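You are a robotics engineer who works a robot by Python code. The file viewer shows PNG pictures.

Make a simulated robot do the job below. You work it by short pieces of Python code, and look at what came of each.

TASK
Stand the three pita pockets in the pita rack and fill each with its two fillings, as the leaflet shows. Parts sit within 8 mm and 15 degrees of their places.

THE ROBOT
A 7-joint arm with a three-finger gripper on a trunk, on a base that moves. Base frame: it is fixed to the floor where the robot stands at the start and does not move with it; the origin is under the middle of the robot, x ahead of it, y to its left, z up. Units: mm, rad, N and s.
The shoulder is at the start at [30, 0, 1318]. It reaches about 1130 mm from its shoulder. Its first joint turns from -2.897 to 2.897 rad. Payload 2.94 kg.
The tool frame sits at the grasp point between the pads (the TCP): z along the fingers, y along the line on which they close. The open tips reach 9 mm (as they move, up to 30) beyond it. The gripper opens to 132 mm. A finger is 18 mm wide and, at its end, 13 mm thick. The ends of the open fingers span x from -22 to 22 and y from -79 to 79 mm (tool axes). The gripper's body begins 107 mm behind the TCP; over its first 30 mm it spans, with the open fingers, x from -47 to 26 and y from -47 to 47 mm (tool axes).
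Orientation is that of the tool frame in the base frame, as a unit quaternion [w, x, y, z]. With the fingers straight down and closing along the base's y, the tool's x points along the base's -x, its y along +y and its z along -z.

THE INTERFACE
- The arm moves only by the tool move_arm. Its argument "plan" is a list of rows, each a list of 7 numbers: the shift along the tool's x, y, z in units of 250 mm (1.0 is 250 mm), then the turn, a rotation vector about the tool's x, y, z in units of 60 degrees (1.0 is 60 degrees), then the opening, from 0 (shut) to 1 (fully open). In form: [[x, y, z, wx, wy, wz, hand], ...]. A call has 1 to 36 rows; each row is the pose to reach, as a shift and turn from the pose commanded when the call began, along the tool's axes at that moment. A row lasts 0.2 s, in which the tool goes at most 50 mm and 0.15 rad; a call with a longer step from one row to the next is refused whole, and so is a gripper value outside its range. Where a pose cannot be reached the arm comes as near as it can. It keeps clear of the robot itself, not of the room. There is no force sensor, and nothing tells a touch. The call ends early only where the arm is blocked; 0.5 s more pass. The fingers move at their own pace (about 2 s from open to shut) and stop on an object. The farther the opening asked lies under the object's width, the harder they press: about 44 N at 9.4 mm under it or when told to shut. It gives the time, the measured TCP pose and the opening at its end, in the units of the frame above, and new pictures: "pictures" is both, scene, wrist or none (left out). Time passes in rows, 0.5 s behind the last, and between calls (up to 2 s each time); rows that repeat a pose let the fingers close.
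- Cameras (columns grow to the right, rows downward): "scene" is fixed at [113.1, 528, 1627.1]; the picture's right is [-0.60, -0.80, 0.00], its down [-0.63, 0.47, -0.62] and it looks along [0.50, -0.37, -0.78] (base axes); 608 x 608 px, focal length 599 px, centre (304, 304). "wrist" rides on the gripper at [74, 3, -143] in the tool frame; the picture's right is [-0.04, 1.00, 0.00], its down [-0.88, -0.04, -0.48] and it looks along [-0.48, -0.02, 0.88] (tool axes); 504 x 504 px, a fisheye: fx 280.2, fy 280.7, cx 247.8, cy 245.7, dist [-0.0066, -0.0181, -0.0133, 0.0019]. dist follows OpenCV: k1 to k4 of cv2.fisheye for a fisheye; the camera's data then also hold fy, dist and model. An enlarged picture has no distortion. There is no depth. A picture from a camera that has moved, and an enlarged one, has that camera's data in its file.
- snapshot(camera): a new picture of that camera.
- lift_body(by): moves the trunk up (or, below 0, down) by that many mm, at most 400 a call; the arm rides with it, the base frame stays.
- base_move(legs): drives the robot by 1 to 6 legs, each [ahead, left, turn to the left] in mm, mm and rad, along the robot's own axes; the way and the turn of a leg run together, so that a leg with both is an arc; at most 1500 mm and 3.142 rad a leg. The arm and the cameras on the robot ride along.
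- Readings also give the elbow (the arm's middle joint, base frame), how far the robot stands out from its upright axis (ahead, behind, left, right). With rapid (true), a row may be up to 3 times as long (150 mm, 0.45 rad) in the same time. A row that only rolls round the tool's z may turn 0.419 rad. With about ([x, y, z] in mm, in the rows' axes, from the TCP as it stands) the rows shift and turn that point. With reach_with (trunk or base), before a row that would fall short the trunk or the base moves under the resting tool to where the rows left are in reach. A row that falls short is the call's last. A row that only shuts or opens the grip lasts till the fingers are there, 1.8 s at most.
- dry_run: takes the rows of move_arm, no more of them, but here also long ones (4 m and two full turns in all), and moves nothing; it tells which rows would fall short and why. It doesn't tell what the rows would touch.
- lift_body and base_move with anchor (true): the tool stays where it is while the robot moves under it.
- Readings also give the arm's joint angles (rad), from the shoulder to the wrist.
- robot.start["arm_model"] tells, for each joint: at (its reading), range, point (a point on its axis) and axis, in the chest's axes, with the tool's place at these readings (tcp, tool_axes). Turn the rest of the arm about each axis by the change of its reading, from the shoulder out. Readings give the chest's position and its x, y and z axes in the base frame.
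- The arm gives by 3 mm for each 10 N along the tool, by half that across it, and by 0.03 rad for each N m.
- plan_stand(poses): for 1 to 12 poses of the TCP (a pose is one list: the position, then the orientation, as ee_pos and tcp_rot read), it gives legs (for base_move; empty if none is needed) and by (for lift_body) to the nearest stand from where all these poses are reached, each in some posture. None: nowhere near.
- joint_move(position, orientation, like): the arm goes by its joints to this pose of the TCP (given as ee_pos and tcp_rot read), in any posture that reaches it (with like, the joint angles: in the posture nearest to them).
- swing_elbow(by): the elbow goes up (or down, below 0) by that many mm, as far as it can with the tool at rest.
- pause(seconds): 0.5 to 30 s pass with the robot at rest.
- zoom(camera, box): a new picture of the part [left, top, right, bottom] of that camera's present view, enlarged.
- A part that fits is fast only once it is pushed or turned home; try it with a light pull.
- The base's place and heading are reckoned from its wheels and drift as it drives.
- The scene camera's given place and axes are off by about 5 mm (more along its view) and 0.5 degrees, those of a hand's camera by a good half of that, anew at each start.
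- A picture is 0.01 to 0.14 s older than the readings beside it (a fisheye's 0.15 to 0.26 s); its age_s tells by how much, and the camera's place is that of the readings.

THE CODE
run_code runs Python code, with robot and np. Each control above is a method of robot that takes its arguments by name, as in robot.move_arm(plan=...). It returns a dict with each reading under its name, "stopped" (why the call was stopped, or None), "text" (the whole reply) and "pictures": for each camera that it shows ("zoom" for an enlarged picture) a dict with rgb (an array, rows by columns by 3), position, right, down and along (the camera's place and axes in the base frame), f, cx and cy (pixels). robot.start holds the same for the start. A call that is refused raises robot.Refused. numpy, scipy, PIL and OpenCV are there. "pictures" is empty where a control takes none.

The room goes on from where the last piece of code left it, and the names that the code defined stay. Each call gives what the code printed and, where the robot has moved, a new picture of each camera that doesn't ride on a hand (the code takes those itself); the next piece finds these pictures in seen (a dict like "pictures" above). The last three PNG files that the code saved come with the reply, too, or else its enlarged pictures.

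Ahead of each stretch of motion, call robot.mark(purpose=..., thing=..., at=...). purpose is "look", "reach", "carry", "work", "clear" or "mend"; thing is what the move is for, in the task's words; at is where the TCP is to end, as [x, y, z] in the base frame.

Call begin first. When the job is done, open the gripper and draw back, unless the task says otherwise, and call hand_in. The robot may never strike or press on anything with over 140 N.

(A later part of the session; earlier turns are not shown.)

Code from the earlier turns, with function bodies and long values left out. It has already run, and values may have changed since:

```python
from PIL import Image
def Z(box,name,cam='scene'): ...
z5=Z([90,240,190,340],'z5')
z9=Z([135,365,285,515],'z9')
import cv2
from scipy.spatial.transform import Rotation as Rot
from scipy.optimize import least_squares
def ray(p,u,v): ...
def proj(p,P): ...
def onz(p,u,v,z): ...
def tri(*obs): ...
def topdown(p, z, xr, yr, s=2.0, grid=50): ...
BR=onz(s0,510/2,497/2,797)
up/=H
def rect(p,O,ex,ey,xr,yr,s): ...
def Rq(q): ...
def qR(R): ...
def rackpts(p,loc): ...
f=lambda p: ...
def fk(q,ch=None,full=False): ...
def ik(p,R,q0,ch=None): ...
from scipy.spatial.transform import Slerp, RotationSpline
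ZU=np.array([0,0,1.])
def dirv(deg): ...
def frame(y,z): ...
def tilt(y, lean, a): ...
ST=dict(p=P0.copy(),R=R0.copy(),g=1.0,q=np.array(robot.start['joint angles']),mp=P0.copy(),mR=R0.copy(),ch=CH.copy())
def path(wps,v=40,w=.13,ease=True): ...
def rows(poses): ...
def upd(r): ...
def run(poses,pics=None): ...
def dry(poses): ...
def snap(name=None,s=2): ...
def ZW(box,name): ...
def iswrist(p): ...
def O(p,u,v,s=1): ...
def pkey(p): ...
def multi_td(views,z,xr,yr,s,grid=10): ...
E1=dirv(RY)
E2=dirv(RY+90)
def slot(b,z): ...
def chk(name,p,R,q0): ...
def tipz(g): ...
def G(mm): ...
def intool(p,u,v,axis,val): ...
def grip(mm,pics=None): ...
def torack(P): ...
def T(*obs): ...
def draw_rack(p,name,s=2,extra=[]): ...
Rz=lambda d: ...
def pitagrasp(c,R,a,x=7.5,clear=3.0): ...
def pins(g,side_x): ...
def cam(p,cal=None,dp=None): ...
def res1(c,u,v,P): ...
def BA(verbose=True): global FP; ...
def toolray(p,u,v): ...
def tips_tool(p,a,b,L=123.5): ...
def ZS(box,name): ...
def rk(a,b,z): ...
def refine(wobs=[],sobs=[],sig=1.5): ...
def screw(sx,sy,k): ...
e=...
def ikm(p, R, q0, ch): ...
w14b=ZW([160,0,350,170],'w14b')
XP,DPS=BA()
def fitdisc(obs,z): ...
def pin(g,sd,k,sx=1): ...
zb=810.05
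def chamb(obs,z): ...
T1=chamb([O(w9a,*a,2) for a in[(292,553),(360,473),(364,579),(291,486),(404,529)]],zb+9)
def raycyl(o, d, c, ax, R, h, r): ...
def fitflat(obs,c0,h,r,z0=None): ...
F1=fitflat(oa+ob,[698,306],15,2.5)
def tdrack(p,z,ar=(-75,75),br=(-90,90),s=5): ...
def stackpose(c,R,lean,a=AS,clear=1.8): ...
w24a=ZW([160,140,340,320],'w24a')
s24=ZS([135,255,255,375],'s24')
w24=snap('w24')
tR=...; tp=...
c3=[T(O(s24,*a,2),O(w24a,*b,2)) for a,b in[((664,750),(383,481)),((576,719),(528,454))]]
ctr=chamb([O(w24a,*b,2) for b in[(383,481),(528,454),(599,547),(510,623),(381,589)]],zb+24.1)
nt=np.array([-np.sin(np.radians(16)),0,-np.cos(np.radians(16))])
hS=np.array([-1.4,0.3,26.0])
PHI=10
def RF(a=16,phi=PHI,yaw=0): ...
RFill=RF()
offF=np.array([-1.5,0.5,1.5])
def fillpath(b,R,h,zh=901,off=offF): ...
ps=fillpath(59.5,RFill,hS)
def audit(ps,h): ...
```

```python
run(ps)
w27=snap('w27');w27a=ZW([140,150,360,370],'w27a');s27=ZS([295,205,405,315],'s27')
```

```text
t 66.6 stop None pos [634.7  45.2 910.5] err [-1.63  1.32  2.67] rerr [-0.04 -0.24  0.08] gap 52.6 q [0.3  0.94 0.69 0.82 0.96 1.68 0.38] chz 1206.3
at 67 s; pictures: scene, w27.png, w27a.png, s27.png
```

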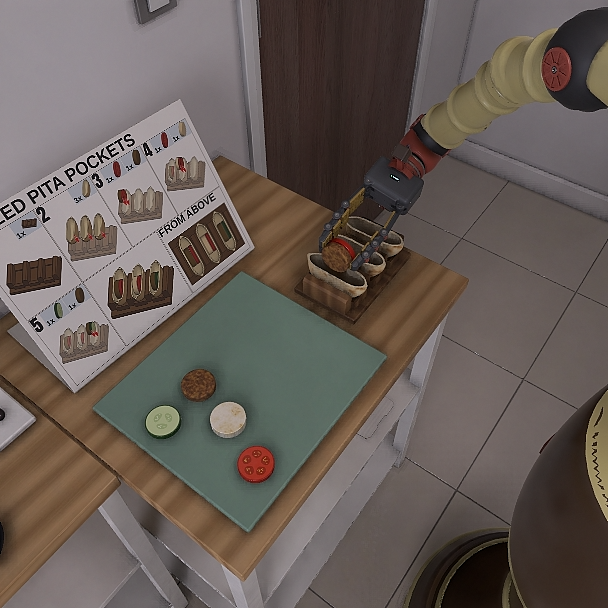

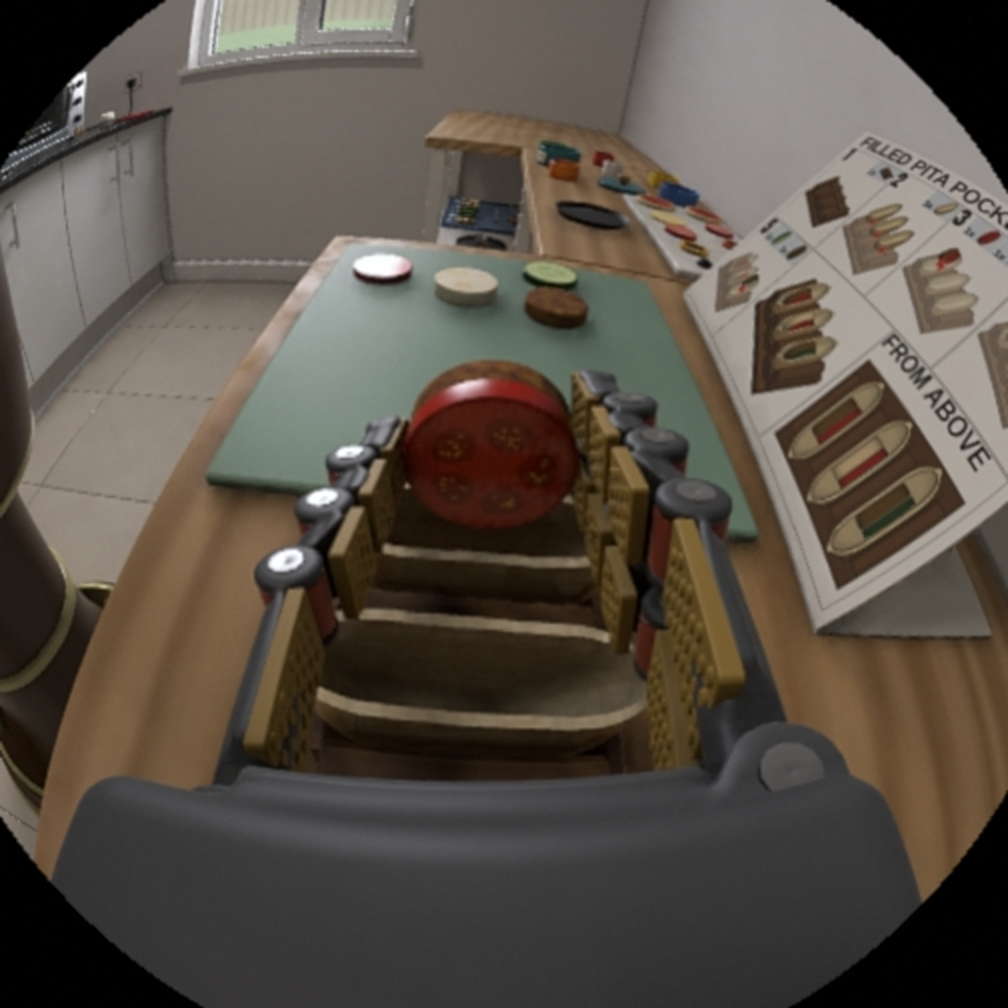

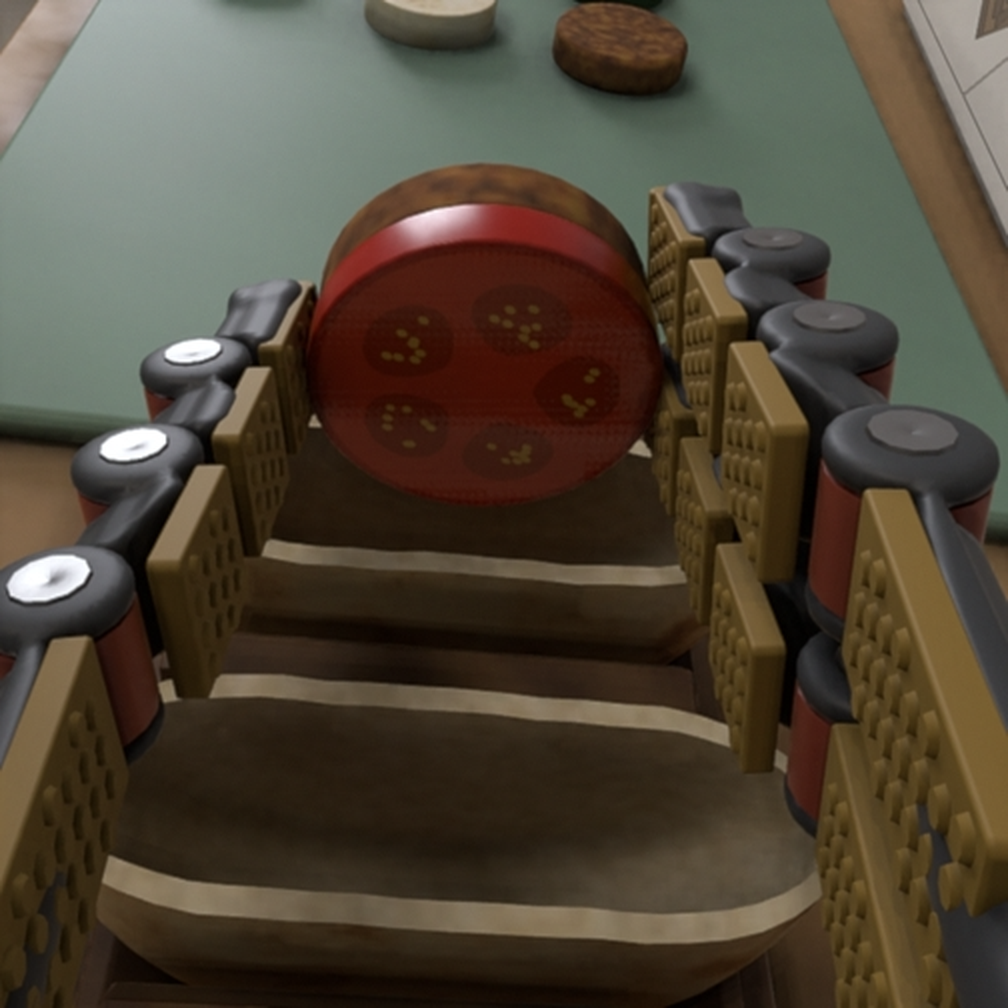

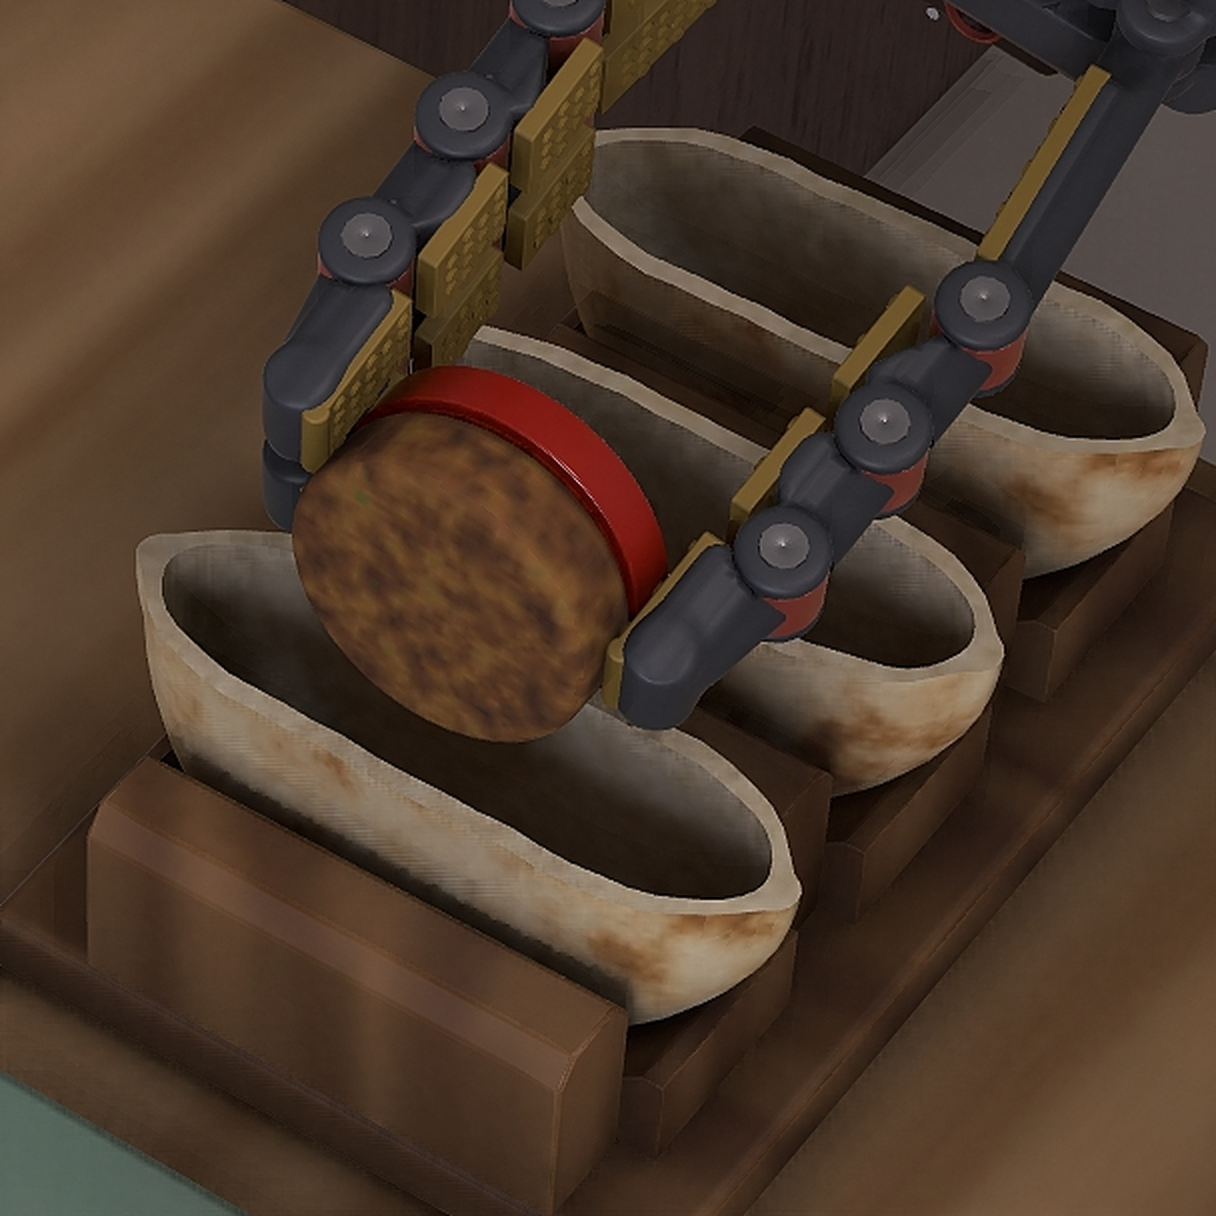

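```python
w27b=ZW([365,160,495,310],'w27b')
g=52.6
def pinobs(s,L,g): return [(pin(g,sd,k),O(s,u,v,2)) for sd,k,u,v in L]
so=pinobs(s27,[(1,1,463,108),(1,2,366,235),(-1,0,984,297),(-1,1,884,421),(-1,2,784,545)],g)
tp,tR=refine([(XP['lTL'],O(w27,869,360,2)),(XP['lTR'],O(w27,965,503,2)),(XP['lBL'],O(w27,775,435,2)),(XP['lBR'],O(w27,835,589,2))],so)
print('true-cmd',tp-ST['p'],'stack',torack(tp+tR@hS),'axis',(tR@nt)@np.c_[E1,E2,ZU])
def fitstack(thick,thin,c0,n0,rt=2.5,Rt=26.75):
    ra=[ray(cam(p),u,v) for p,u,v in thick];rb=[ray(cam(p),u,v) for p,u,v in thin]
    def f(x):
        n=n0+x[3]*E1+x[4]*ZU;n=n/np.linalg.norm(n);c=x[:3]
        return np.r_[[raycyl(o,d,c-4.5*n,n,Rt,15,rt) for o,d in ra],[raycyl(o,d,c+7.5*n+x[5]*E1+x[6]*ZU,n,26.9,9,.8) for o,d in rb],x[3:5]/.02*.2,x[5]*.3,(x[6]-1.5)*.1]
    s=least_squares(f,np.r_[c0,0,0,0,1.5],diff_step=None,x_scale=[1,1,1,.02,.02,1,1]);n=n0+s.x[3]*E1+s.x[4]*ZU
    print('centre',torack(s.x[:3]),'axis',n@np.c_[E1,E2,ZU],'thin off',s.x[5:],'res',s.fun);return s.x[:3]
thick=[O(s27,*a,2) for a in[(292,540),(320,625),(400,705),(505,743),(575,718),(325,462)]]+[O(w27a,*a,2) for a in[(485,163),(360,205),(605,205),(325,262)]]
thin=[O(s27,*a,2) for a in[(455,365),(560,408),(645,500),(400,381)]]+[O(w27a,*a,2) for a in[(485,505),(360,467),(610,470),(307,365),(663,365)]]
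cS=fitstack(thick,thin,tp+tR@hS,tR@nt)
print('in tool',tR.T@(cS-tp))
for u,v in[(320,545),(480,562),(660,570)]:print('near inner rim',torack(onz(cam(w27a),u/2,v/2,865.5)))
for u,v in[(300,898),(480,905),(660,916)]:print('P2 near inner rim',torack(onz(cam(w27a),u/2,v/2,865.3)))
for u,v in[(300,699),(480,713),(660,728)]:print('P2 far inner rim',torack(onz(cam(w27a),u/2,v/2,865.3)))
```

```text
dp [ 0.24 -0.64 -1.43] [0.03 0.03 0.05] res [0.45 0.59 1.8  2.15 0.44 0.16 0.55 0.6  0.59]
true-cmd [-1.38  0.68  1.24] stack [  0.14  59.63 900.71] axis [ 0. -1.  0.]
centre [ -0.46  59.26 901.07] axis [ 0. -1. -0.] thin off [0.28 1.19] res [-0.09  0.14 -0.11 -0.04  0.44  0.15 -0.17  0.13  0.24 -0.19  0.18 -0.18  0.19 -0.24 -0.17 -0.17  0.26 -0.13 -0.15  0.02 -0.06  0.08 -0.03]
in tool [-1.07 -0.23 25.52]
near inner rim [-23.53  44.73 865.5 ]
near inner rim [  3.84  43.94 865.5 ]
near inner rim [ 35.64  45.51 865.5 ]
P2 near inner rim [-19.9  -14.98 865.3 ]
P2 near inner rim [  4.07 -14.64 865.3 ]
P2 near inner rim [ 28.84 -14.84 865.3 ]
P2 far inner rim [-23.4  14.9 865.3]
P2 far inner rim [  3.97  14.66 865.3 ]
P2 far inner rim [ 32.14  14.24 865.3 ]
at 67 s; pictures: w27b.png
```

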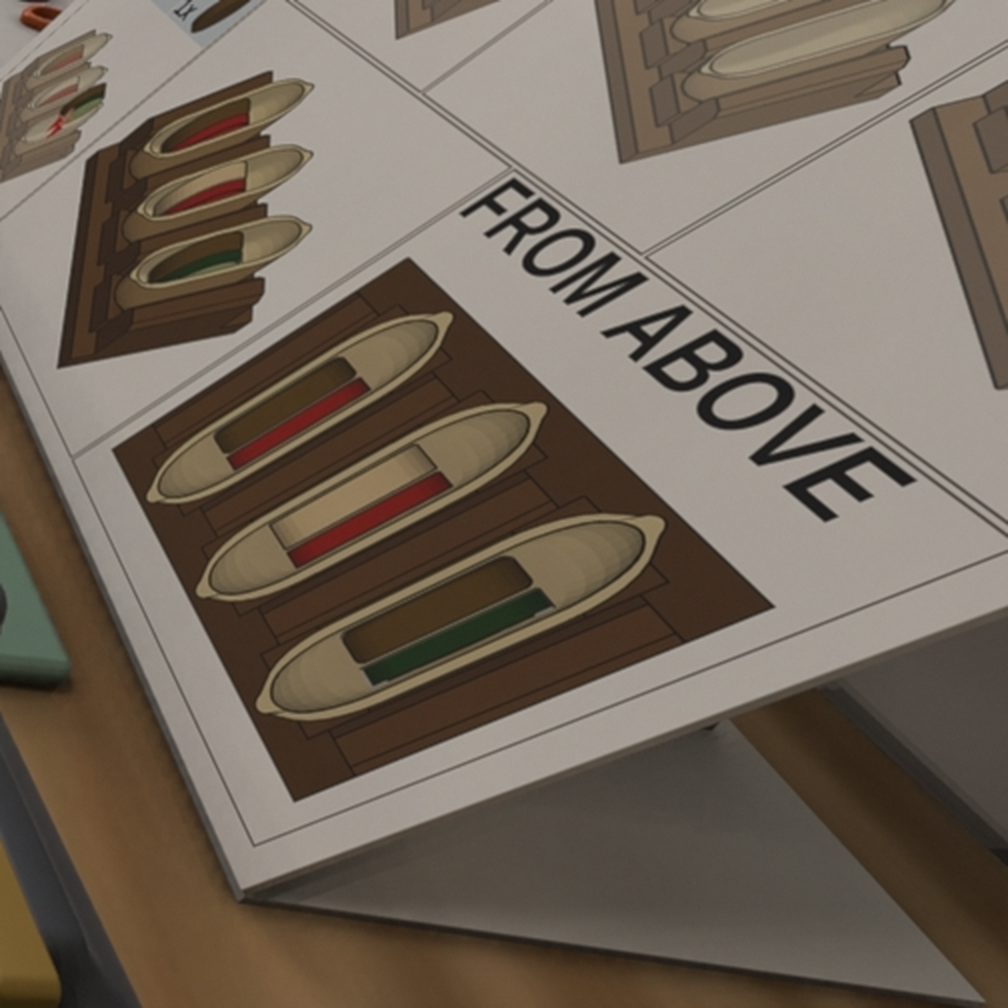

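```python
def clearance(tp,tR,b0,z0,slope,gaps=(52.6,62)):
    out=[]
    for g in gaps:
        for x,sd in[(-22,1),(-9,-1)]:
            best=1e9
            for y in np.linspace(g/2,g/2+13,6):
                for z in np.linspace(-10,tipz(g)-.3,60):
                    a,b,zz=torack(tp+tR@[x,sd*y,z]);aa=abs(a)
                    inner=14.5 if aa<30 else 14.5*np.sqrt(max(0,1-((aa-30)/26)**2))
                    if inner-.5<=abs(b-b0)<=19: best=min(best,zz-(z0+slope*a))
            out.append(best)
    return np.array(out)
cl=clearance(tp,tR,59.4,865.6,.031);print(cl)
dz=cl.min()-1.6;print(dz,cS[2]-dz)
p1=ST['p']+E1*0.4-ZU*dz
run(path([(p1,ST['R'])],v=7))
w28a=ZW([140,150,360,370],'w28a');s28=ZS([295,210,405,320],'s28')
```

```text
[21.79 25.44 22.59 24.31]
20.188489612241845 880.8768031812881
t 67.6 stop None pos [634.7  45.8 889.1] err [-2.01  1.8   1.46] rerr [ 0.01 -0.17  0.12] gap 52.6 q [0.3  0.99 0.69 0.79 0.96 1.67 0.37] chz 1206.3
at 68 s; pictures: scene, w28a.png, s28.png
```

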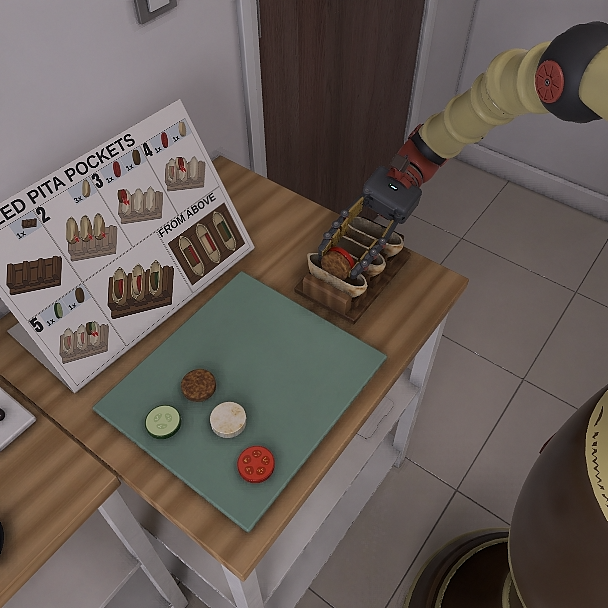

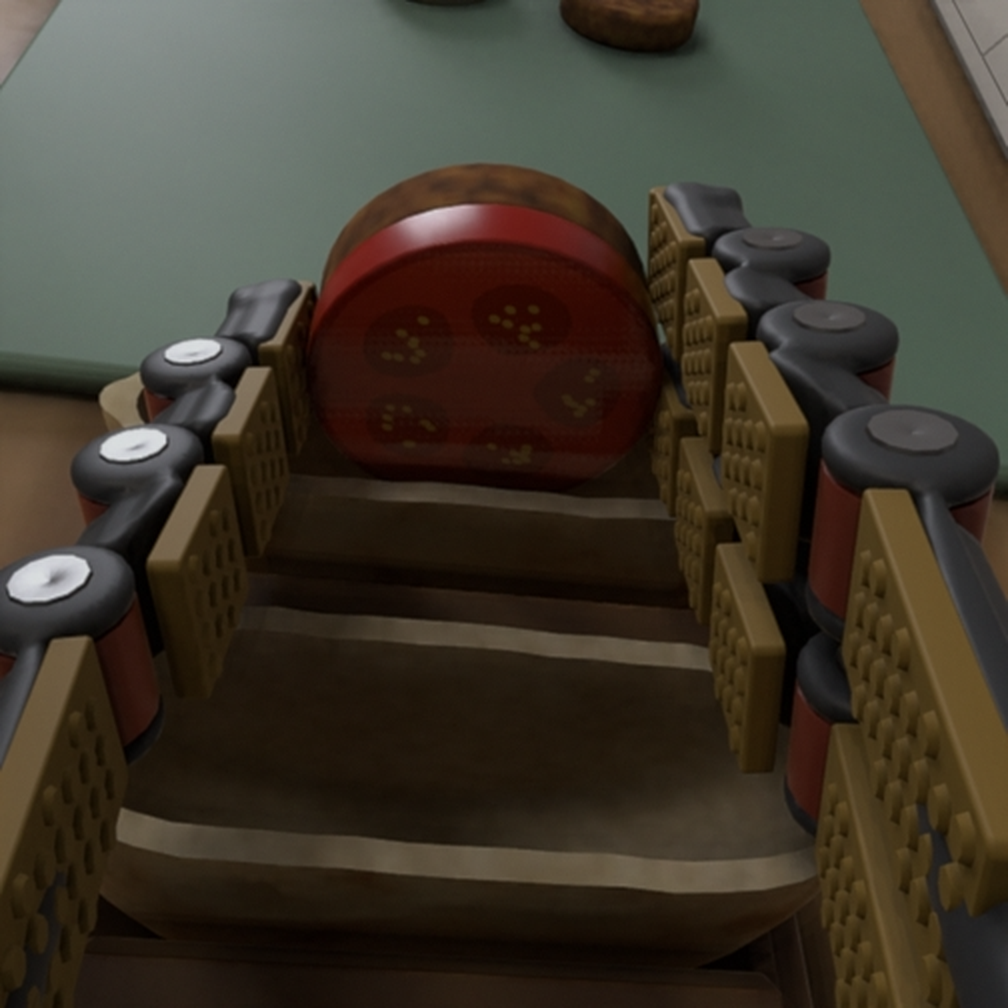

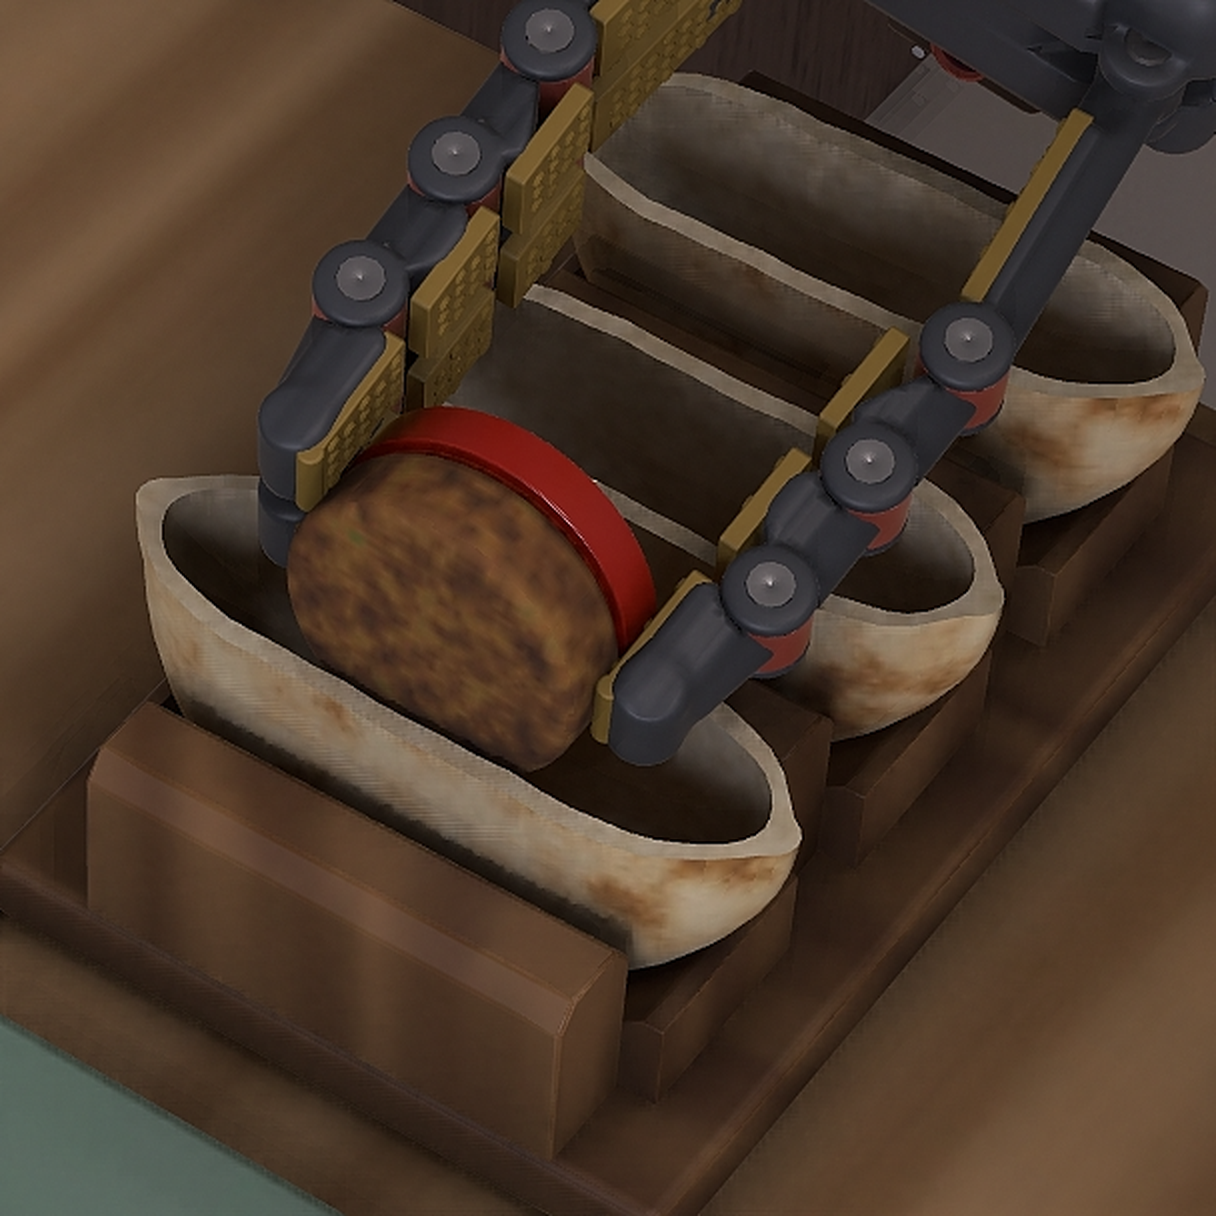

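```python
robot.mark(purpose='clear',thing='falafel and tomato slice',at=list(map(float,ST['p']+ZU*40)))
grip(66)
w29a=ZW([140,150,360,370],'w29a');s29=ZS([295,210,405,320],'s29')
```

```text
t 68.5 stop None pos [634.4  45.1 890.3] err [-2.31  1.1   2.66] rerr [-0.07 -0.12  0.17] gap 65.5 q [0.3  0.99 0.68 0.79 0.96 1.67 0.37] chz 1206.3
at 69 s; pictures: scene, w29a.png, s29.png
```

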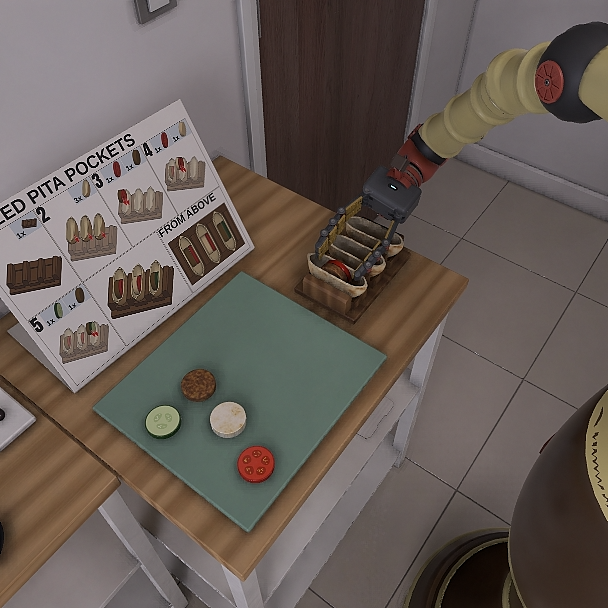

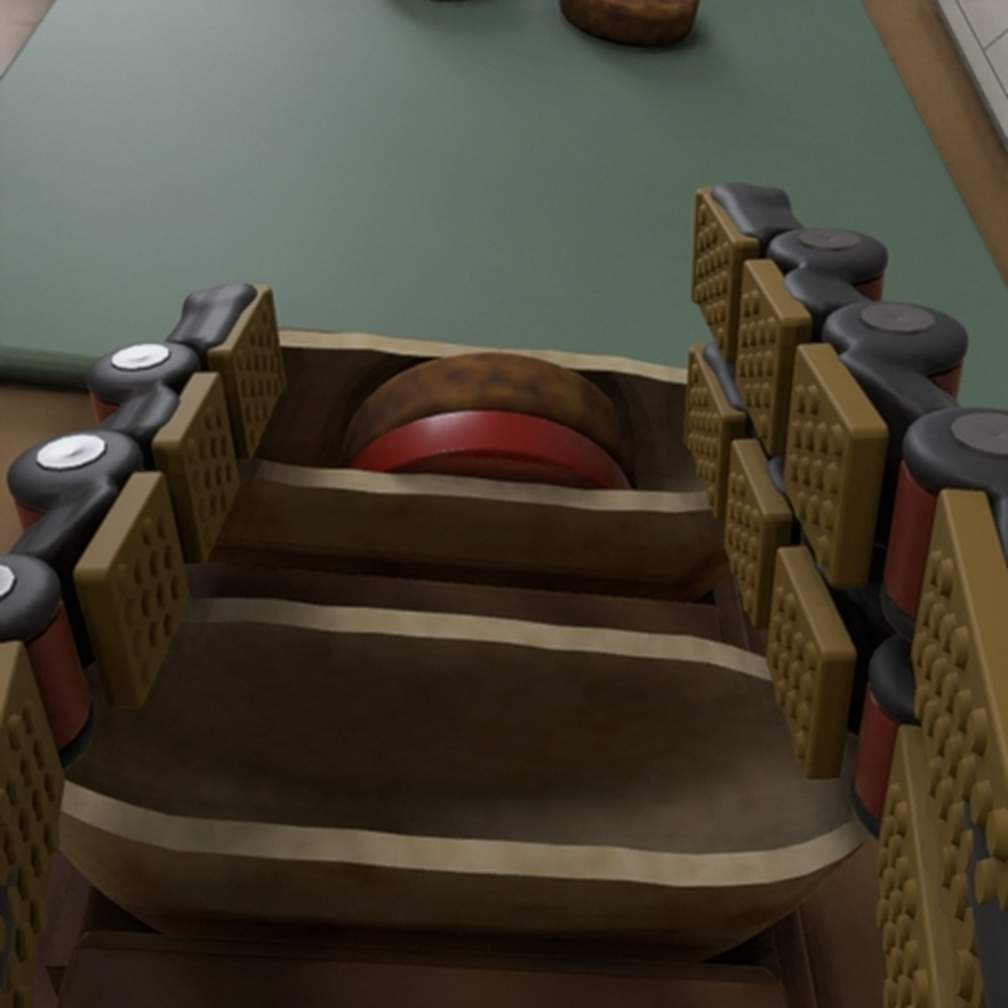

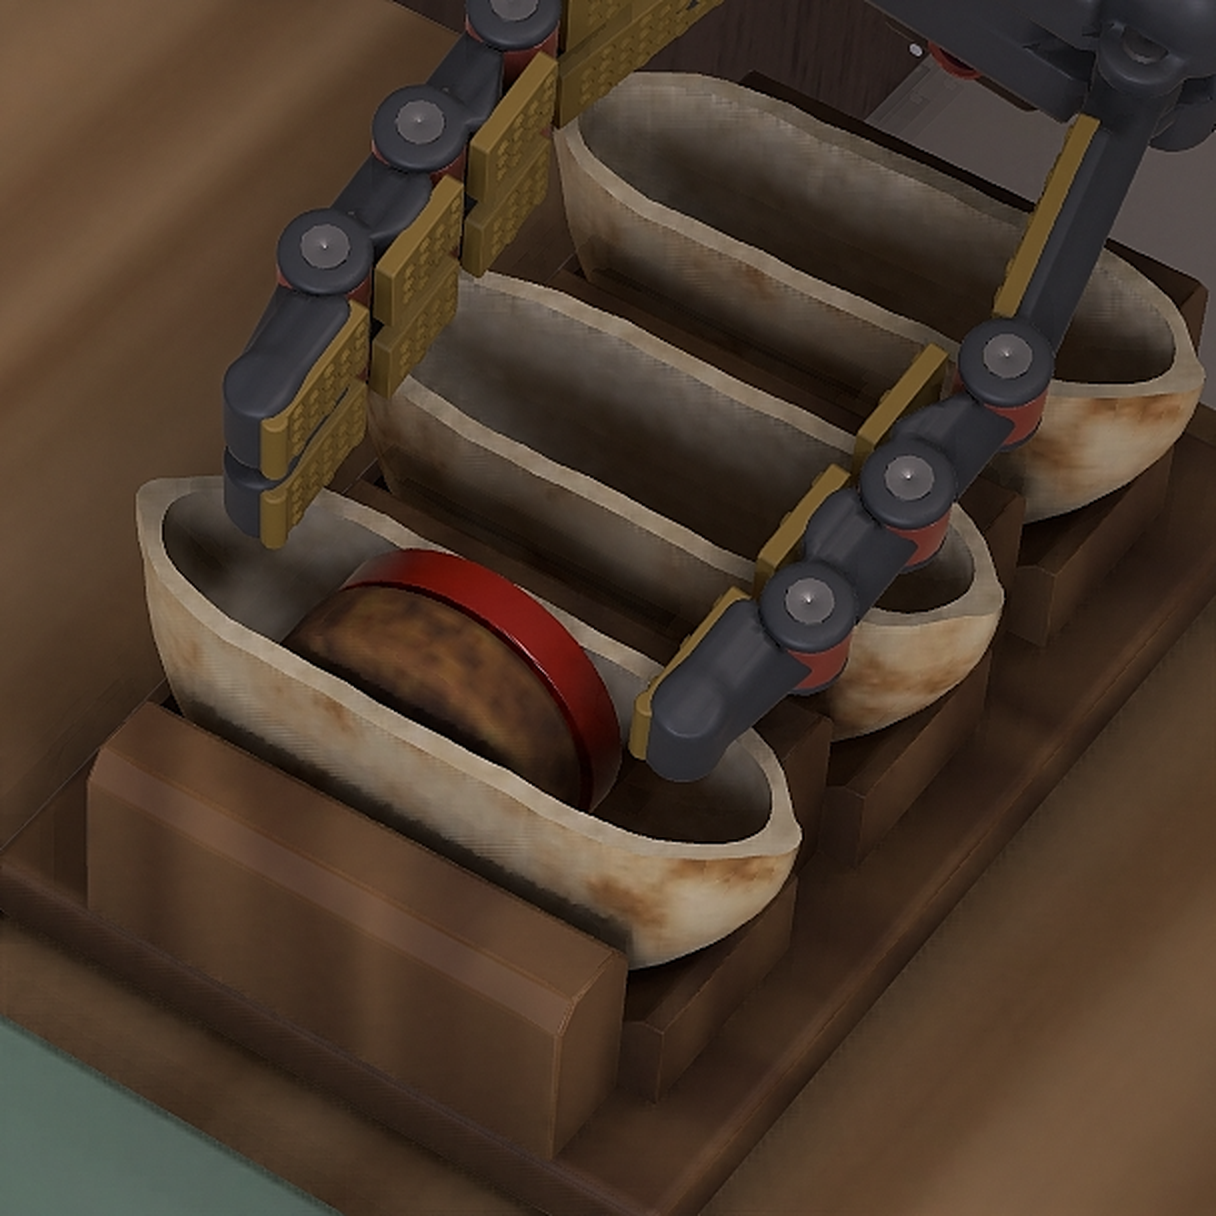

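```python
g=65.5
so=pinobs(s29,[(1,1,420,122),(1,2,324,246),(-1,0,1006,356),(-1,1,908,477),(-1,2,809,600)],g)
w29=snap()
w29b=ZW([365,150,495,300],'w29b')
def fitone(obs,c0,h,r,R=26.85):
    ra=[ray(cam(p),u,v) for p,u,v in obs]
    def f(x):
        n=-E2+x[3]*E1+x[4]*ZU;n/=np.linalg.norm(n);return np.r_[[raycyl(o,d,x[:3],n,R,h,r) for o,d in ra],x[3:5]/.05*.2]
    s=least_squares(f,np.r_[c0,0,0],x_scale=[1,1,1,.02,.02]);print('centre',torack(s.x[:3]),'tilt',np.degrees(s.x[3:5]),'res',s.fun[:-2]);return s.x
DPS[pkey(w29a)]=np.array([0.5,0.2,-1.5,0,0,0])
tp,tR=refine([],so)
fitone([O(s29,*a,2) for a in[(415,548),(520,584),(600,670),(622,735),(370,563)]]+[O(w29a,*a,2) for a in[(485,410),(400,428),(580,435),(628,480)]],rk(0,52,846),9,.8)
# nominal height from the leaflet
L3=rect(z5,BR,e,up,(-320,-150),(0,135),7).copy()
def lf(a,b,z): return np.array([136,490])+np.array([2.0,-2.66])*(a+65)+np.array([3.47,1.515])*(100-b)+np.array([0,-2.62])*(z-814)
th=np.linspace(0,2*np.pi,80)
for b0,zc,col in[(60,843,(0,255,0)),(0,846,(0,255,255)),(-60,849,(255,255,0))]:
    for bb in(12.75,-3.75,-12.75):
        cv2.polylines(L3,[np.array([lf(27*np.cos(t),b0+bb,zc+27*np.sin(t)) for t in th]).round().astype(np.int32)],True,col,1)
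Image.fromarray(L3).save('l3.png')
```

```text
dp [ 0.08  0.82 -0.12] [ 0.03 -0.02 -0.02] res [0.28 1.18 0.75 0.33 0.91]
centre [  3.81  51.68 846.79] tilt [ 1.24 -3.11] res [ 0.11  0.02 -0.01  0.03 -0.32  0.25 -0.2  -0.12  0.25]
at 69 s; pictures: w29b.png, l3.png
```

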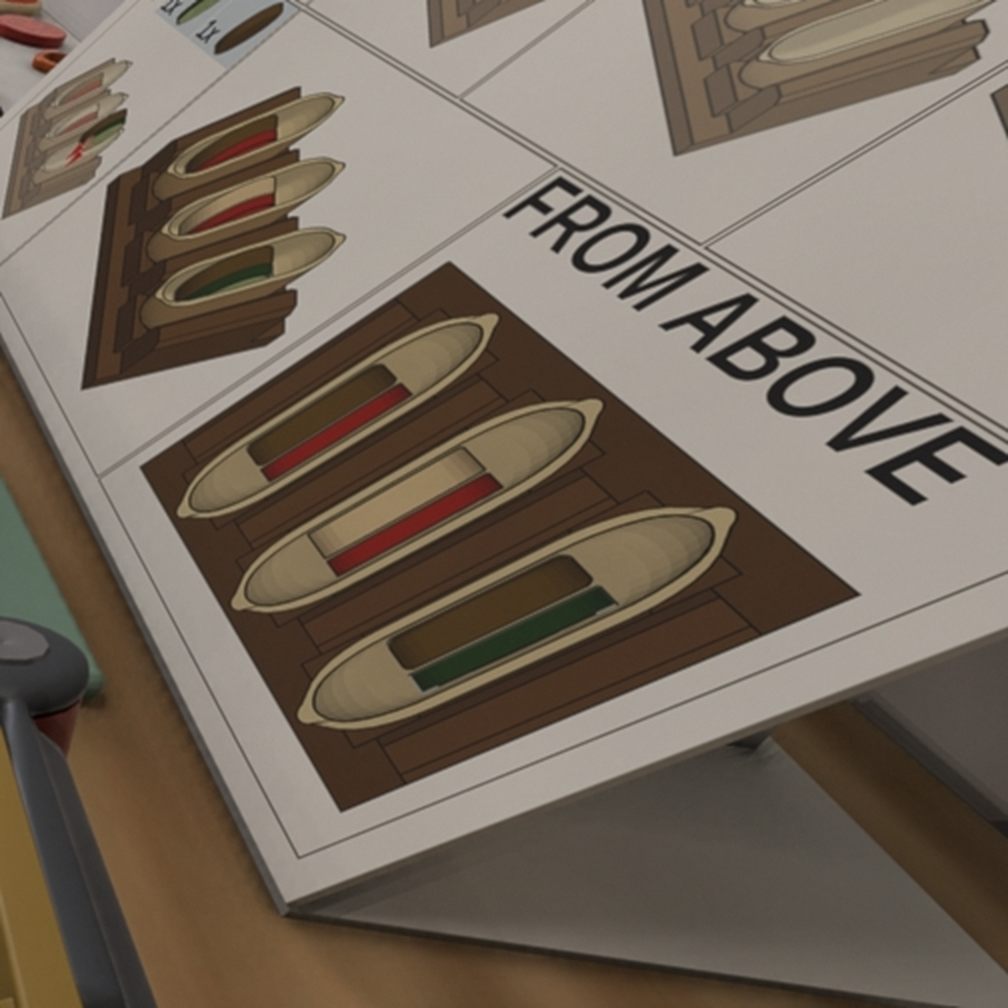

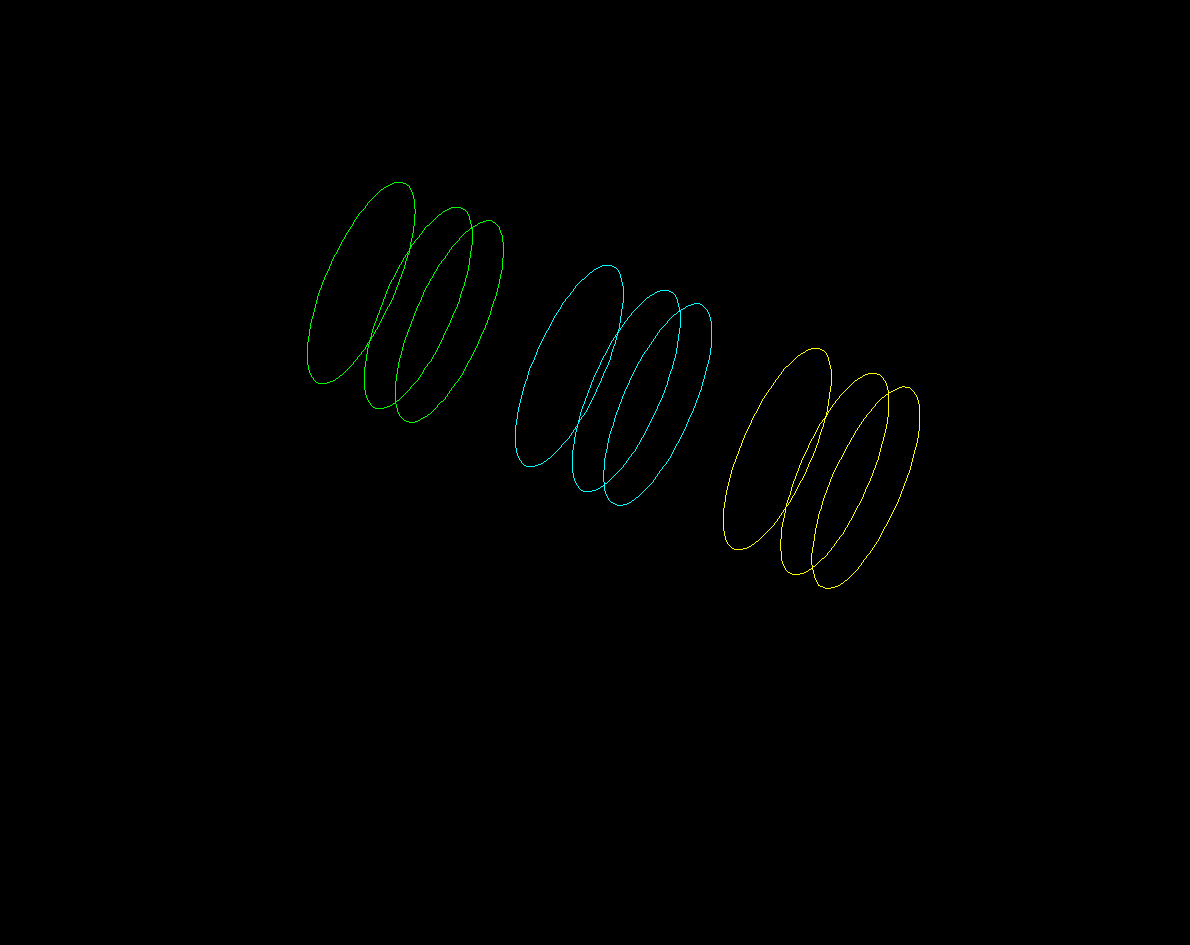

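```python
def lobs(p,L): return [(XP[n],O(p,u,v,2)) for n,(u,v) in zip(['lTL','lTR','lBL','lBR','lfr'],L)]
tp,tR=refine(lobs(w29b,[(450,262),(859,594),(141,466),(342,811),(299,857)]),so)
fitone([O(s29,*a,2) for a in[(415,548),(520,584),(600,670),(622,735),(370,563)]]+[O(w29a,*a,2) for a in[(485,410),(400,428),(580,435),(628,480)]],rk(0,52,846),9,.8)
fitone([O(s29,*a,2) for a in[(282,644),(310,612)]]+[O(w29a,*a,2) for a in[(490,351),(400,375),(580,374),(345,440),(632,440)]],rk(0,64,846),15,2.5,26.7)
CHS=np.array([521.07,361.57]);CUC=np.array([579.6,443.1]);F2=np.array([601.56,367.09])
fitflat([O(z9,*a) for a in[(383,149),(304,222),(452,215),(375,296),(328,170),(432,170)]]+[O(w14b,*a,2) for a in[(365,238),(235,398),(498,402),(375,583),(273,280),(458,287)]],CHS,15,1.0)
fitflat([O(z9,*a) for a in[(262,16),(187,85),(329,80),(254,150)]]+[O(w14b,*a,2) for a in[(332,687),(212,818),(451,822),(246,723),(418,726),(335,951)]],F2,15,2.5)
print(T1)
```

```text
dp [ 0.76  0.05 -1.22] [-0.03  0.02 -0.02] res [0.51 0.11 0.11 0.48 0.95 0.53 1.46 0.75 0.37 0.82]
centre [  4.31  50.58 845.63] tilt [ 0.95 -2.59] res [ 0.1   0.05 -0.   -0.01 -0.29  0.23 -0.18 -0.12  0.2 ]
centre [  5.63  63.12 845.51] tilt [ 1.16 -0.61] res [-0.18 -0.04  0.08 -0.15  0.02  0.16  0.29]
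[521.87 362.04  27.3 ] [ 0.34  0.62 -0.92 -0.9   0.67 -1.    0.99  0.41 -0.36 -0.73  1.24  0.17]
[601.9  367.24  27.11] [-0.02  0.07 -0.65 -0.55  0.2   0.24 -0.22  0.29  0.6   0.03]
[439.74 368.05 819.05]
at 69 s; pictures: none, as the robot has not moved
```

```python
Y2=50
RT=tilt(dirv(Y2),dirv(Y2+90),0)
p0=ST['p'].copy();R0_=ST['R'].copy()
sl=Slerp([0,1],Rot.from_matrix([R0_,RT]))
hov=np.r_[T1[:2],zb+29+2+45]-np.array([-1,0.5,2])
robot.mark(purpose='reach',thing='tomato slice',at=[439.7,368.0,841.0])
ps=path([(p0+ZU*35,sl(.04).as_matrix(),G(66),20),(np.array([545,195,950]),sl(.55).as_matrix(),G(70)),(hov,RT,G(72))],v=45)
dry(ps);run(ps)
w30=snap('w30');w30a=ZW([160,130,340,310],'w30a');s30=ZS([180,375,300,495],'s30')
```

```text
13 every row is in reach
t 72.6 stop None pos [439.5 369.  885.3] err [-1.24  1.45  1.25] rerr [-0.15 -0.07  0.01] gap 71.4 q [-0.73  0.28  0.85  1.43 -0.01  0.58  1.44] chz 1206.0
at 73 s; pictures: scene, w30.png, w30a.png, s30.png
```

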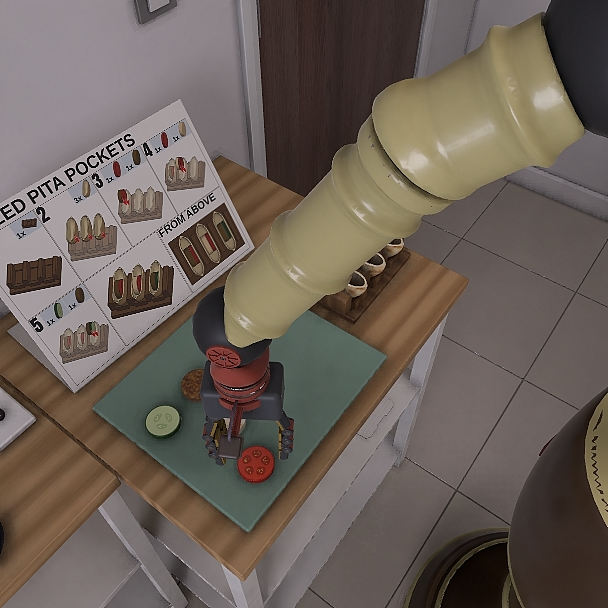

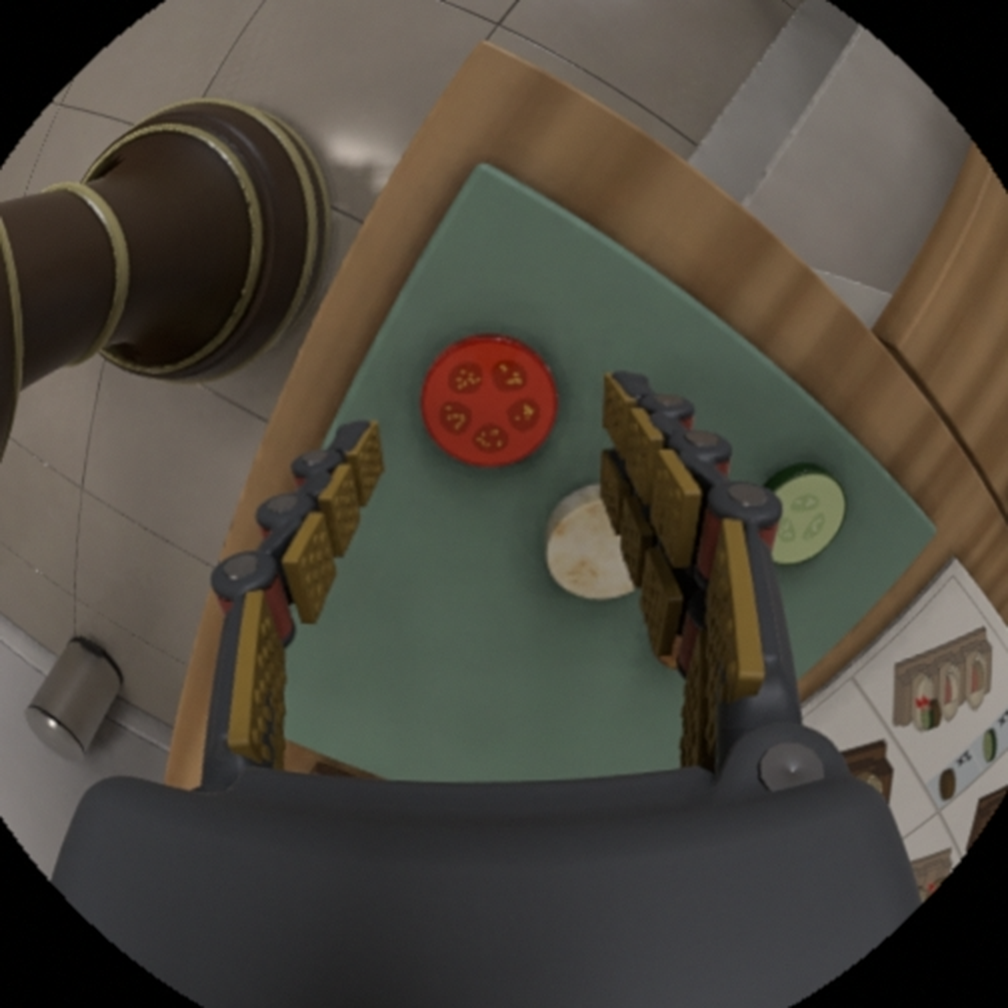

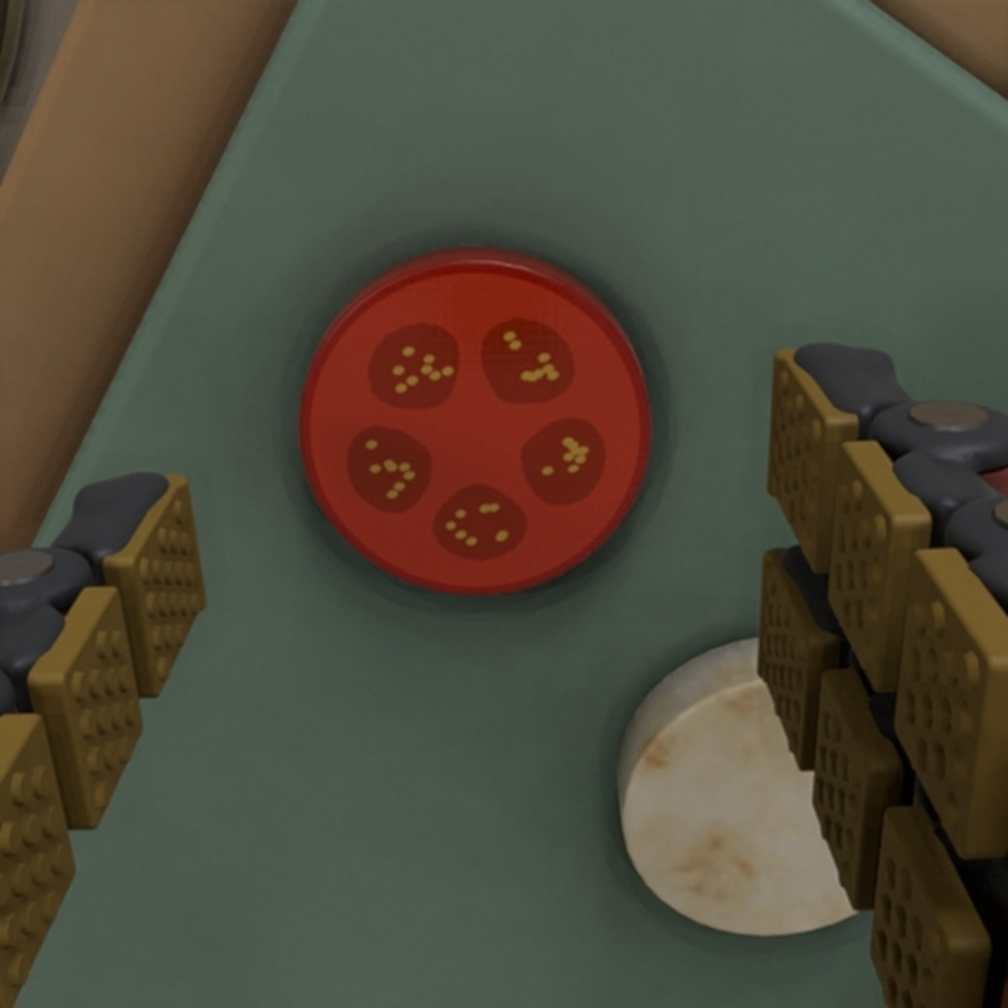

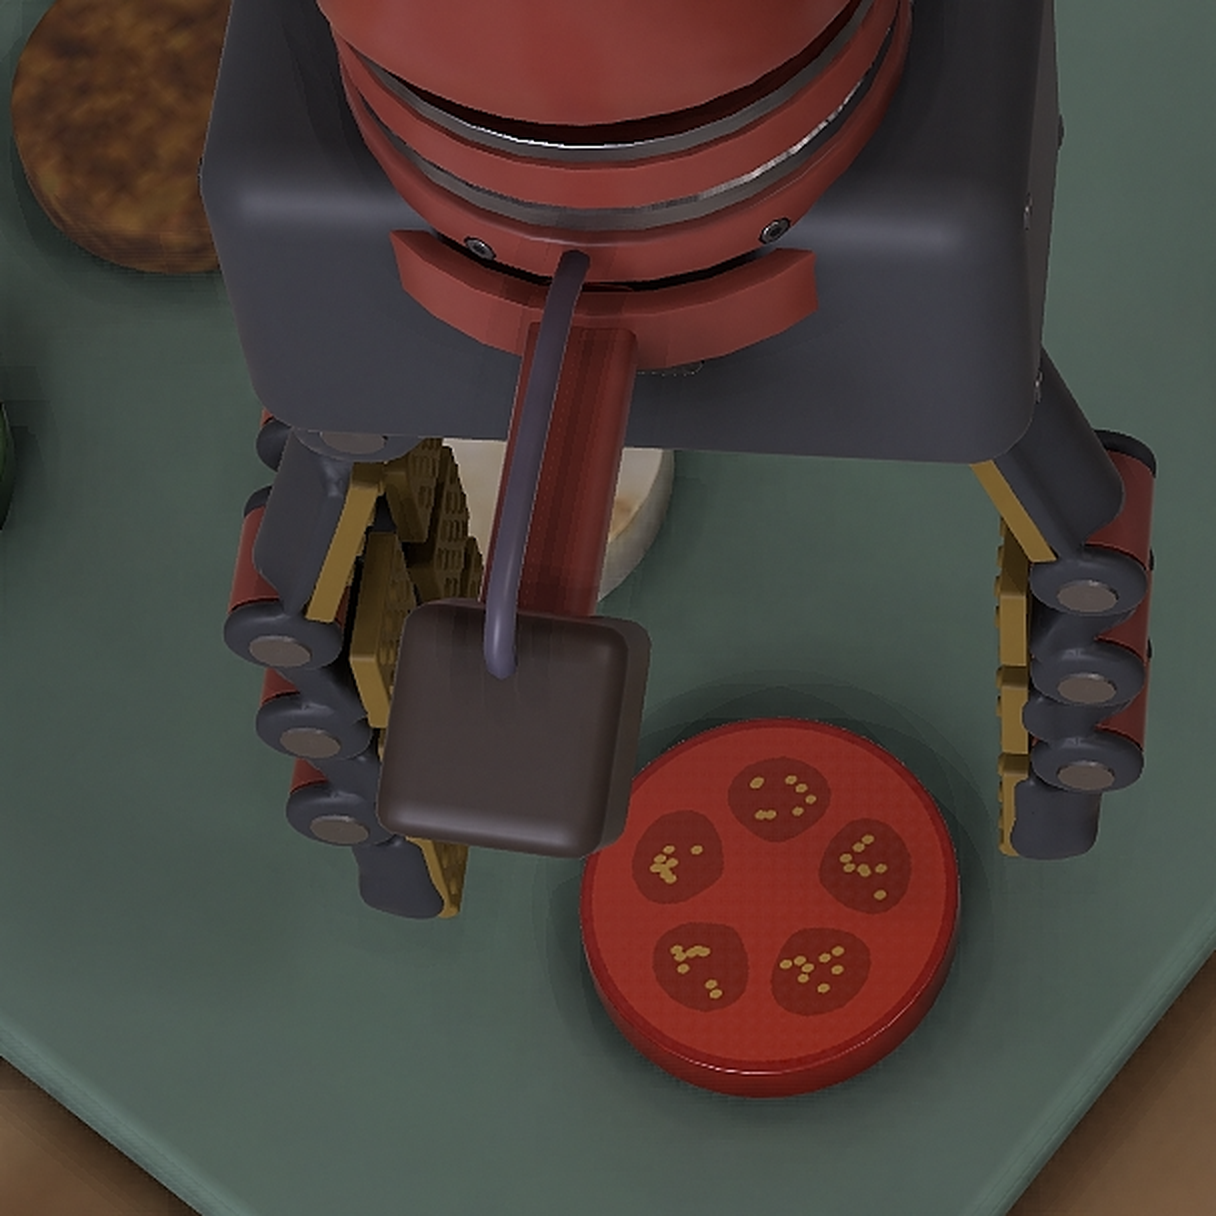

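```python
g=71.4
cs1=[onz(cam(s30),u/2,v/2,zb+9.05) for u,v in[(820,971),(701,967),(677,857),(779,799),(865,866)]];T1=np.mean(cs1,0);print(T1)
tp,tR=refine([(c,O(w30a,*b,2)) for c,b in zip(cs1,[(414,366),(528,361),(563,461),(479,522),(390,469)])]+[(XP['l5a'],O(w30,985,628,2)),(XP['l5b'],O(w30,895,664,2))],
 pinobs(s30,[(1,0,280,650),(1,1,313,742),(1,2,341,828),(-1,0,1086,595),(-1,1,1086,688),(-1,2,1085,775)],g))
off=tp-ST['p'];print('true-cmd',off)
fitflat([O(z9,*a) for a in[(383,149),(304,222),(452,215),(375,296),(328,170),(432,170)]]+[O(w30a,*a,2) for a in[(618,790),(770,936),(740,639),(650,695),(660,890)]],CHS,15,1.0)
cmd=np.r_[T1[:2],zb+29+2.0]-off
run(path([(cmd+ZU*14,RT),(cmd,RT,None,12)],v=25))
w31a=ZW([160,140,340,320],'w31a');s31=ZS([190,385,310,505],'s31')
```

```text
[439.85 368.46 819.1 ]
dp [-0.2   1.13  0.74] [ 0.21 -0.13 -0.02] res [0.32 0.61 0.85 0.23 0.25 1.02 2.08 0.54 0.26 0.98 0.62 0.71 1.13]
true-cmd [-1.44  2.58  1.99]
[522.96 362.73  26.85] [ 0.32 -0.07  0.62 -0.14 -0.   -0.1   0.18  0.    0.27 -0.15 -0.88]
t 73.7 stop None pos [439.2 367.5 839.8] err [-2.09  1.62  0.74] rerr [-0.04 -0.11 -0.24] gap 71.4 q [-0.73  0.36  0.87  1.39 -0.01  0.51  1.44] chz 1206.0
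at 74 s; pictures: scene, w31a.png, s31.png
```

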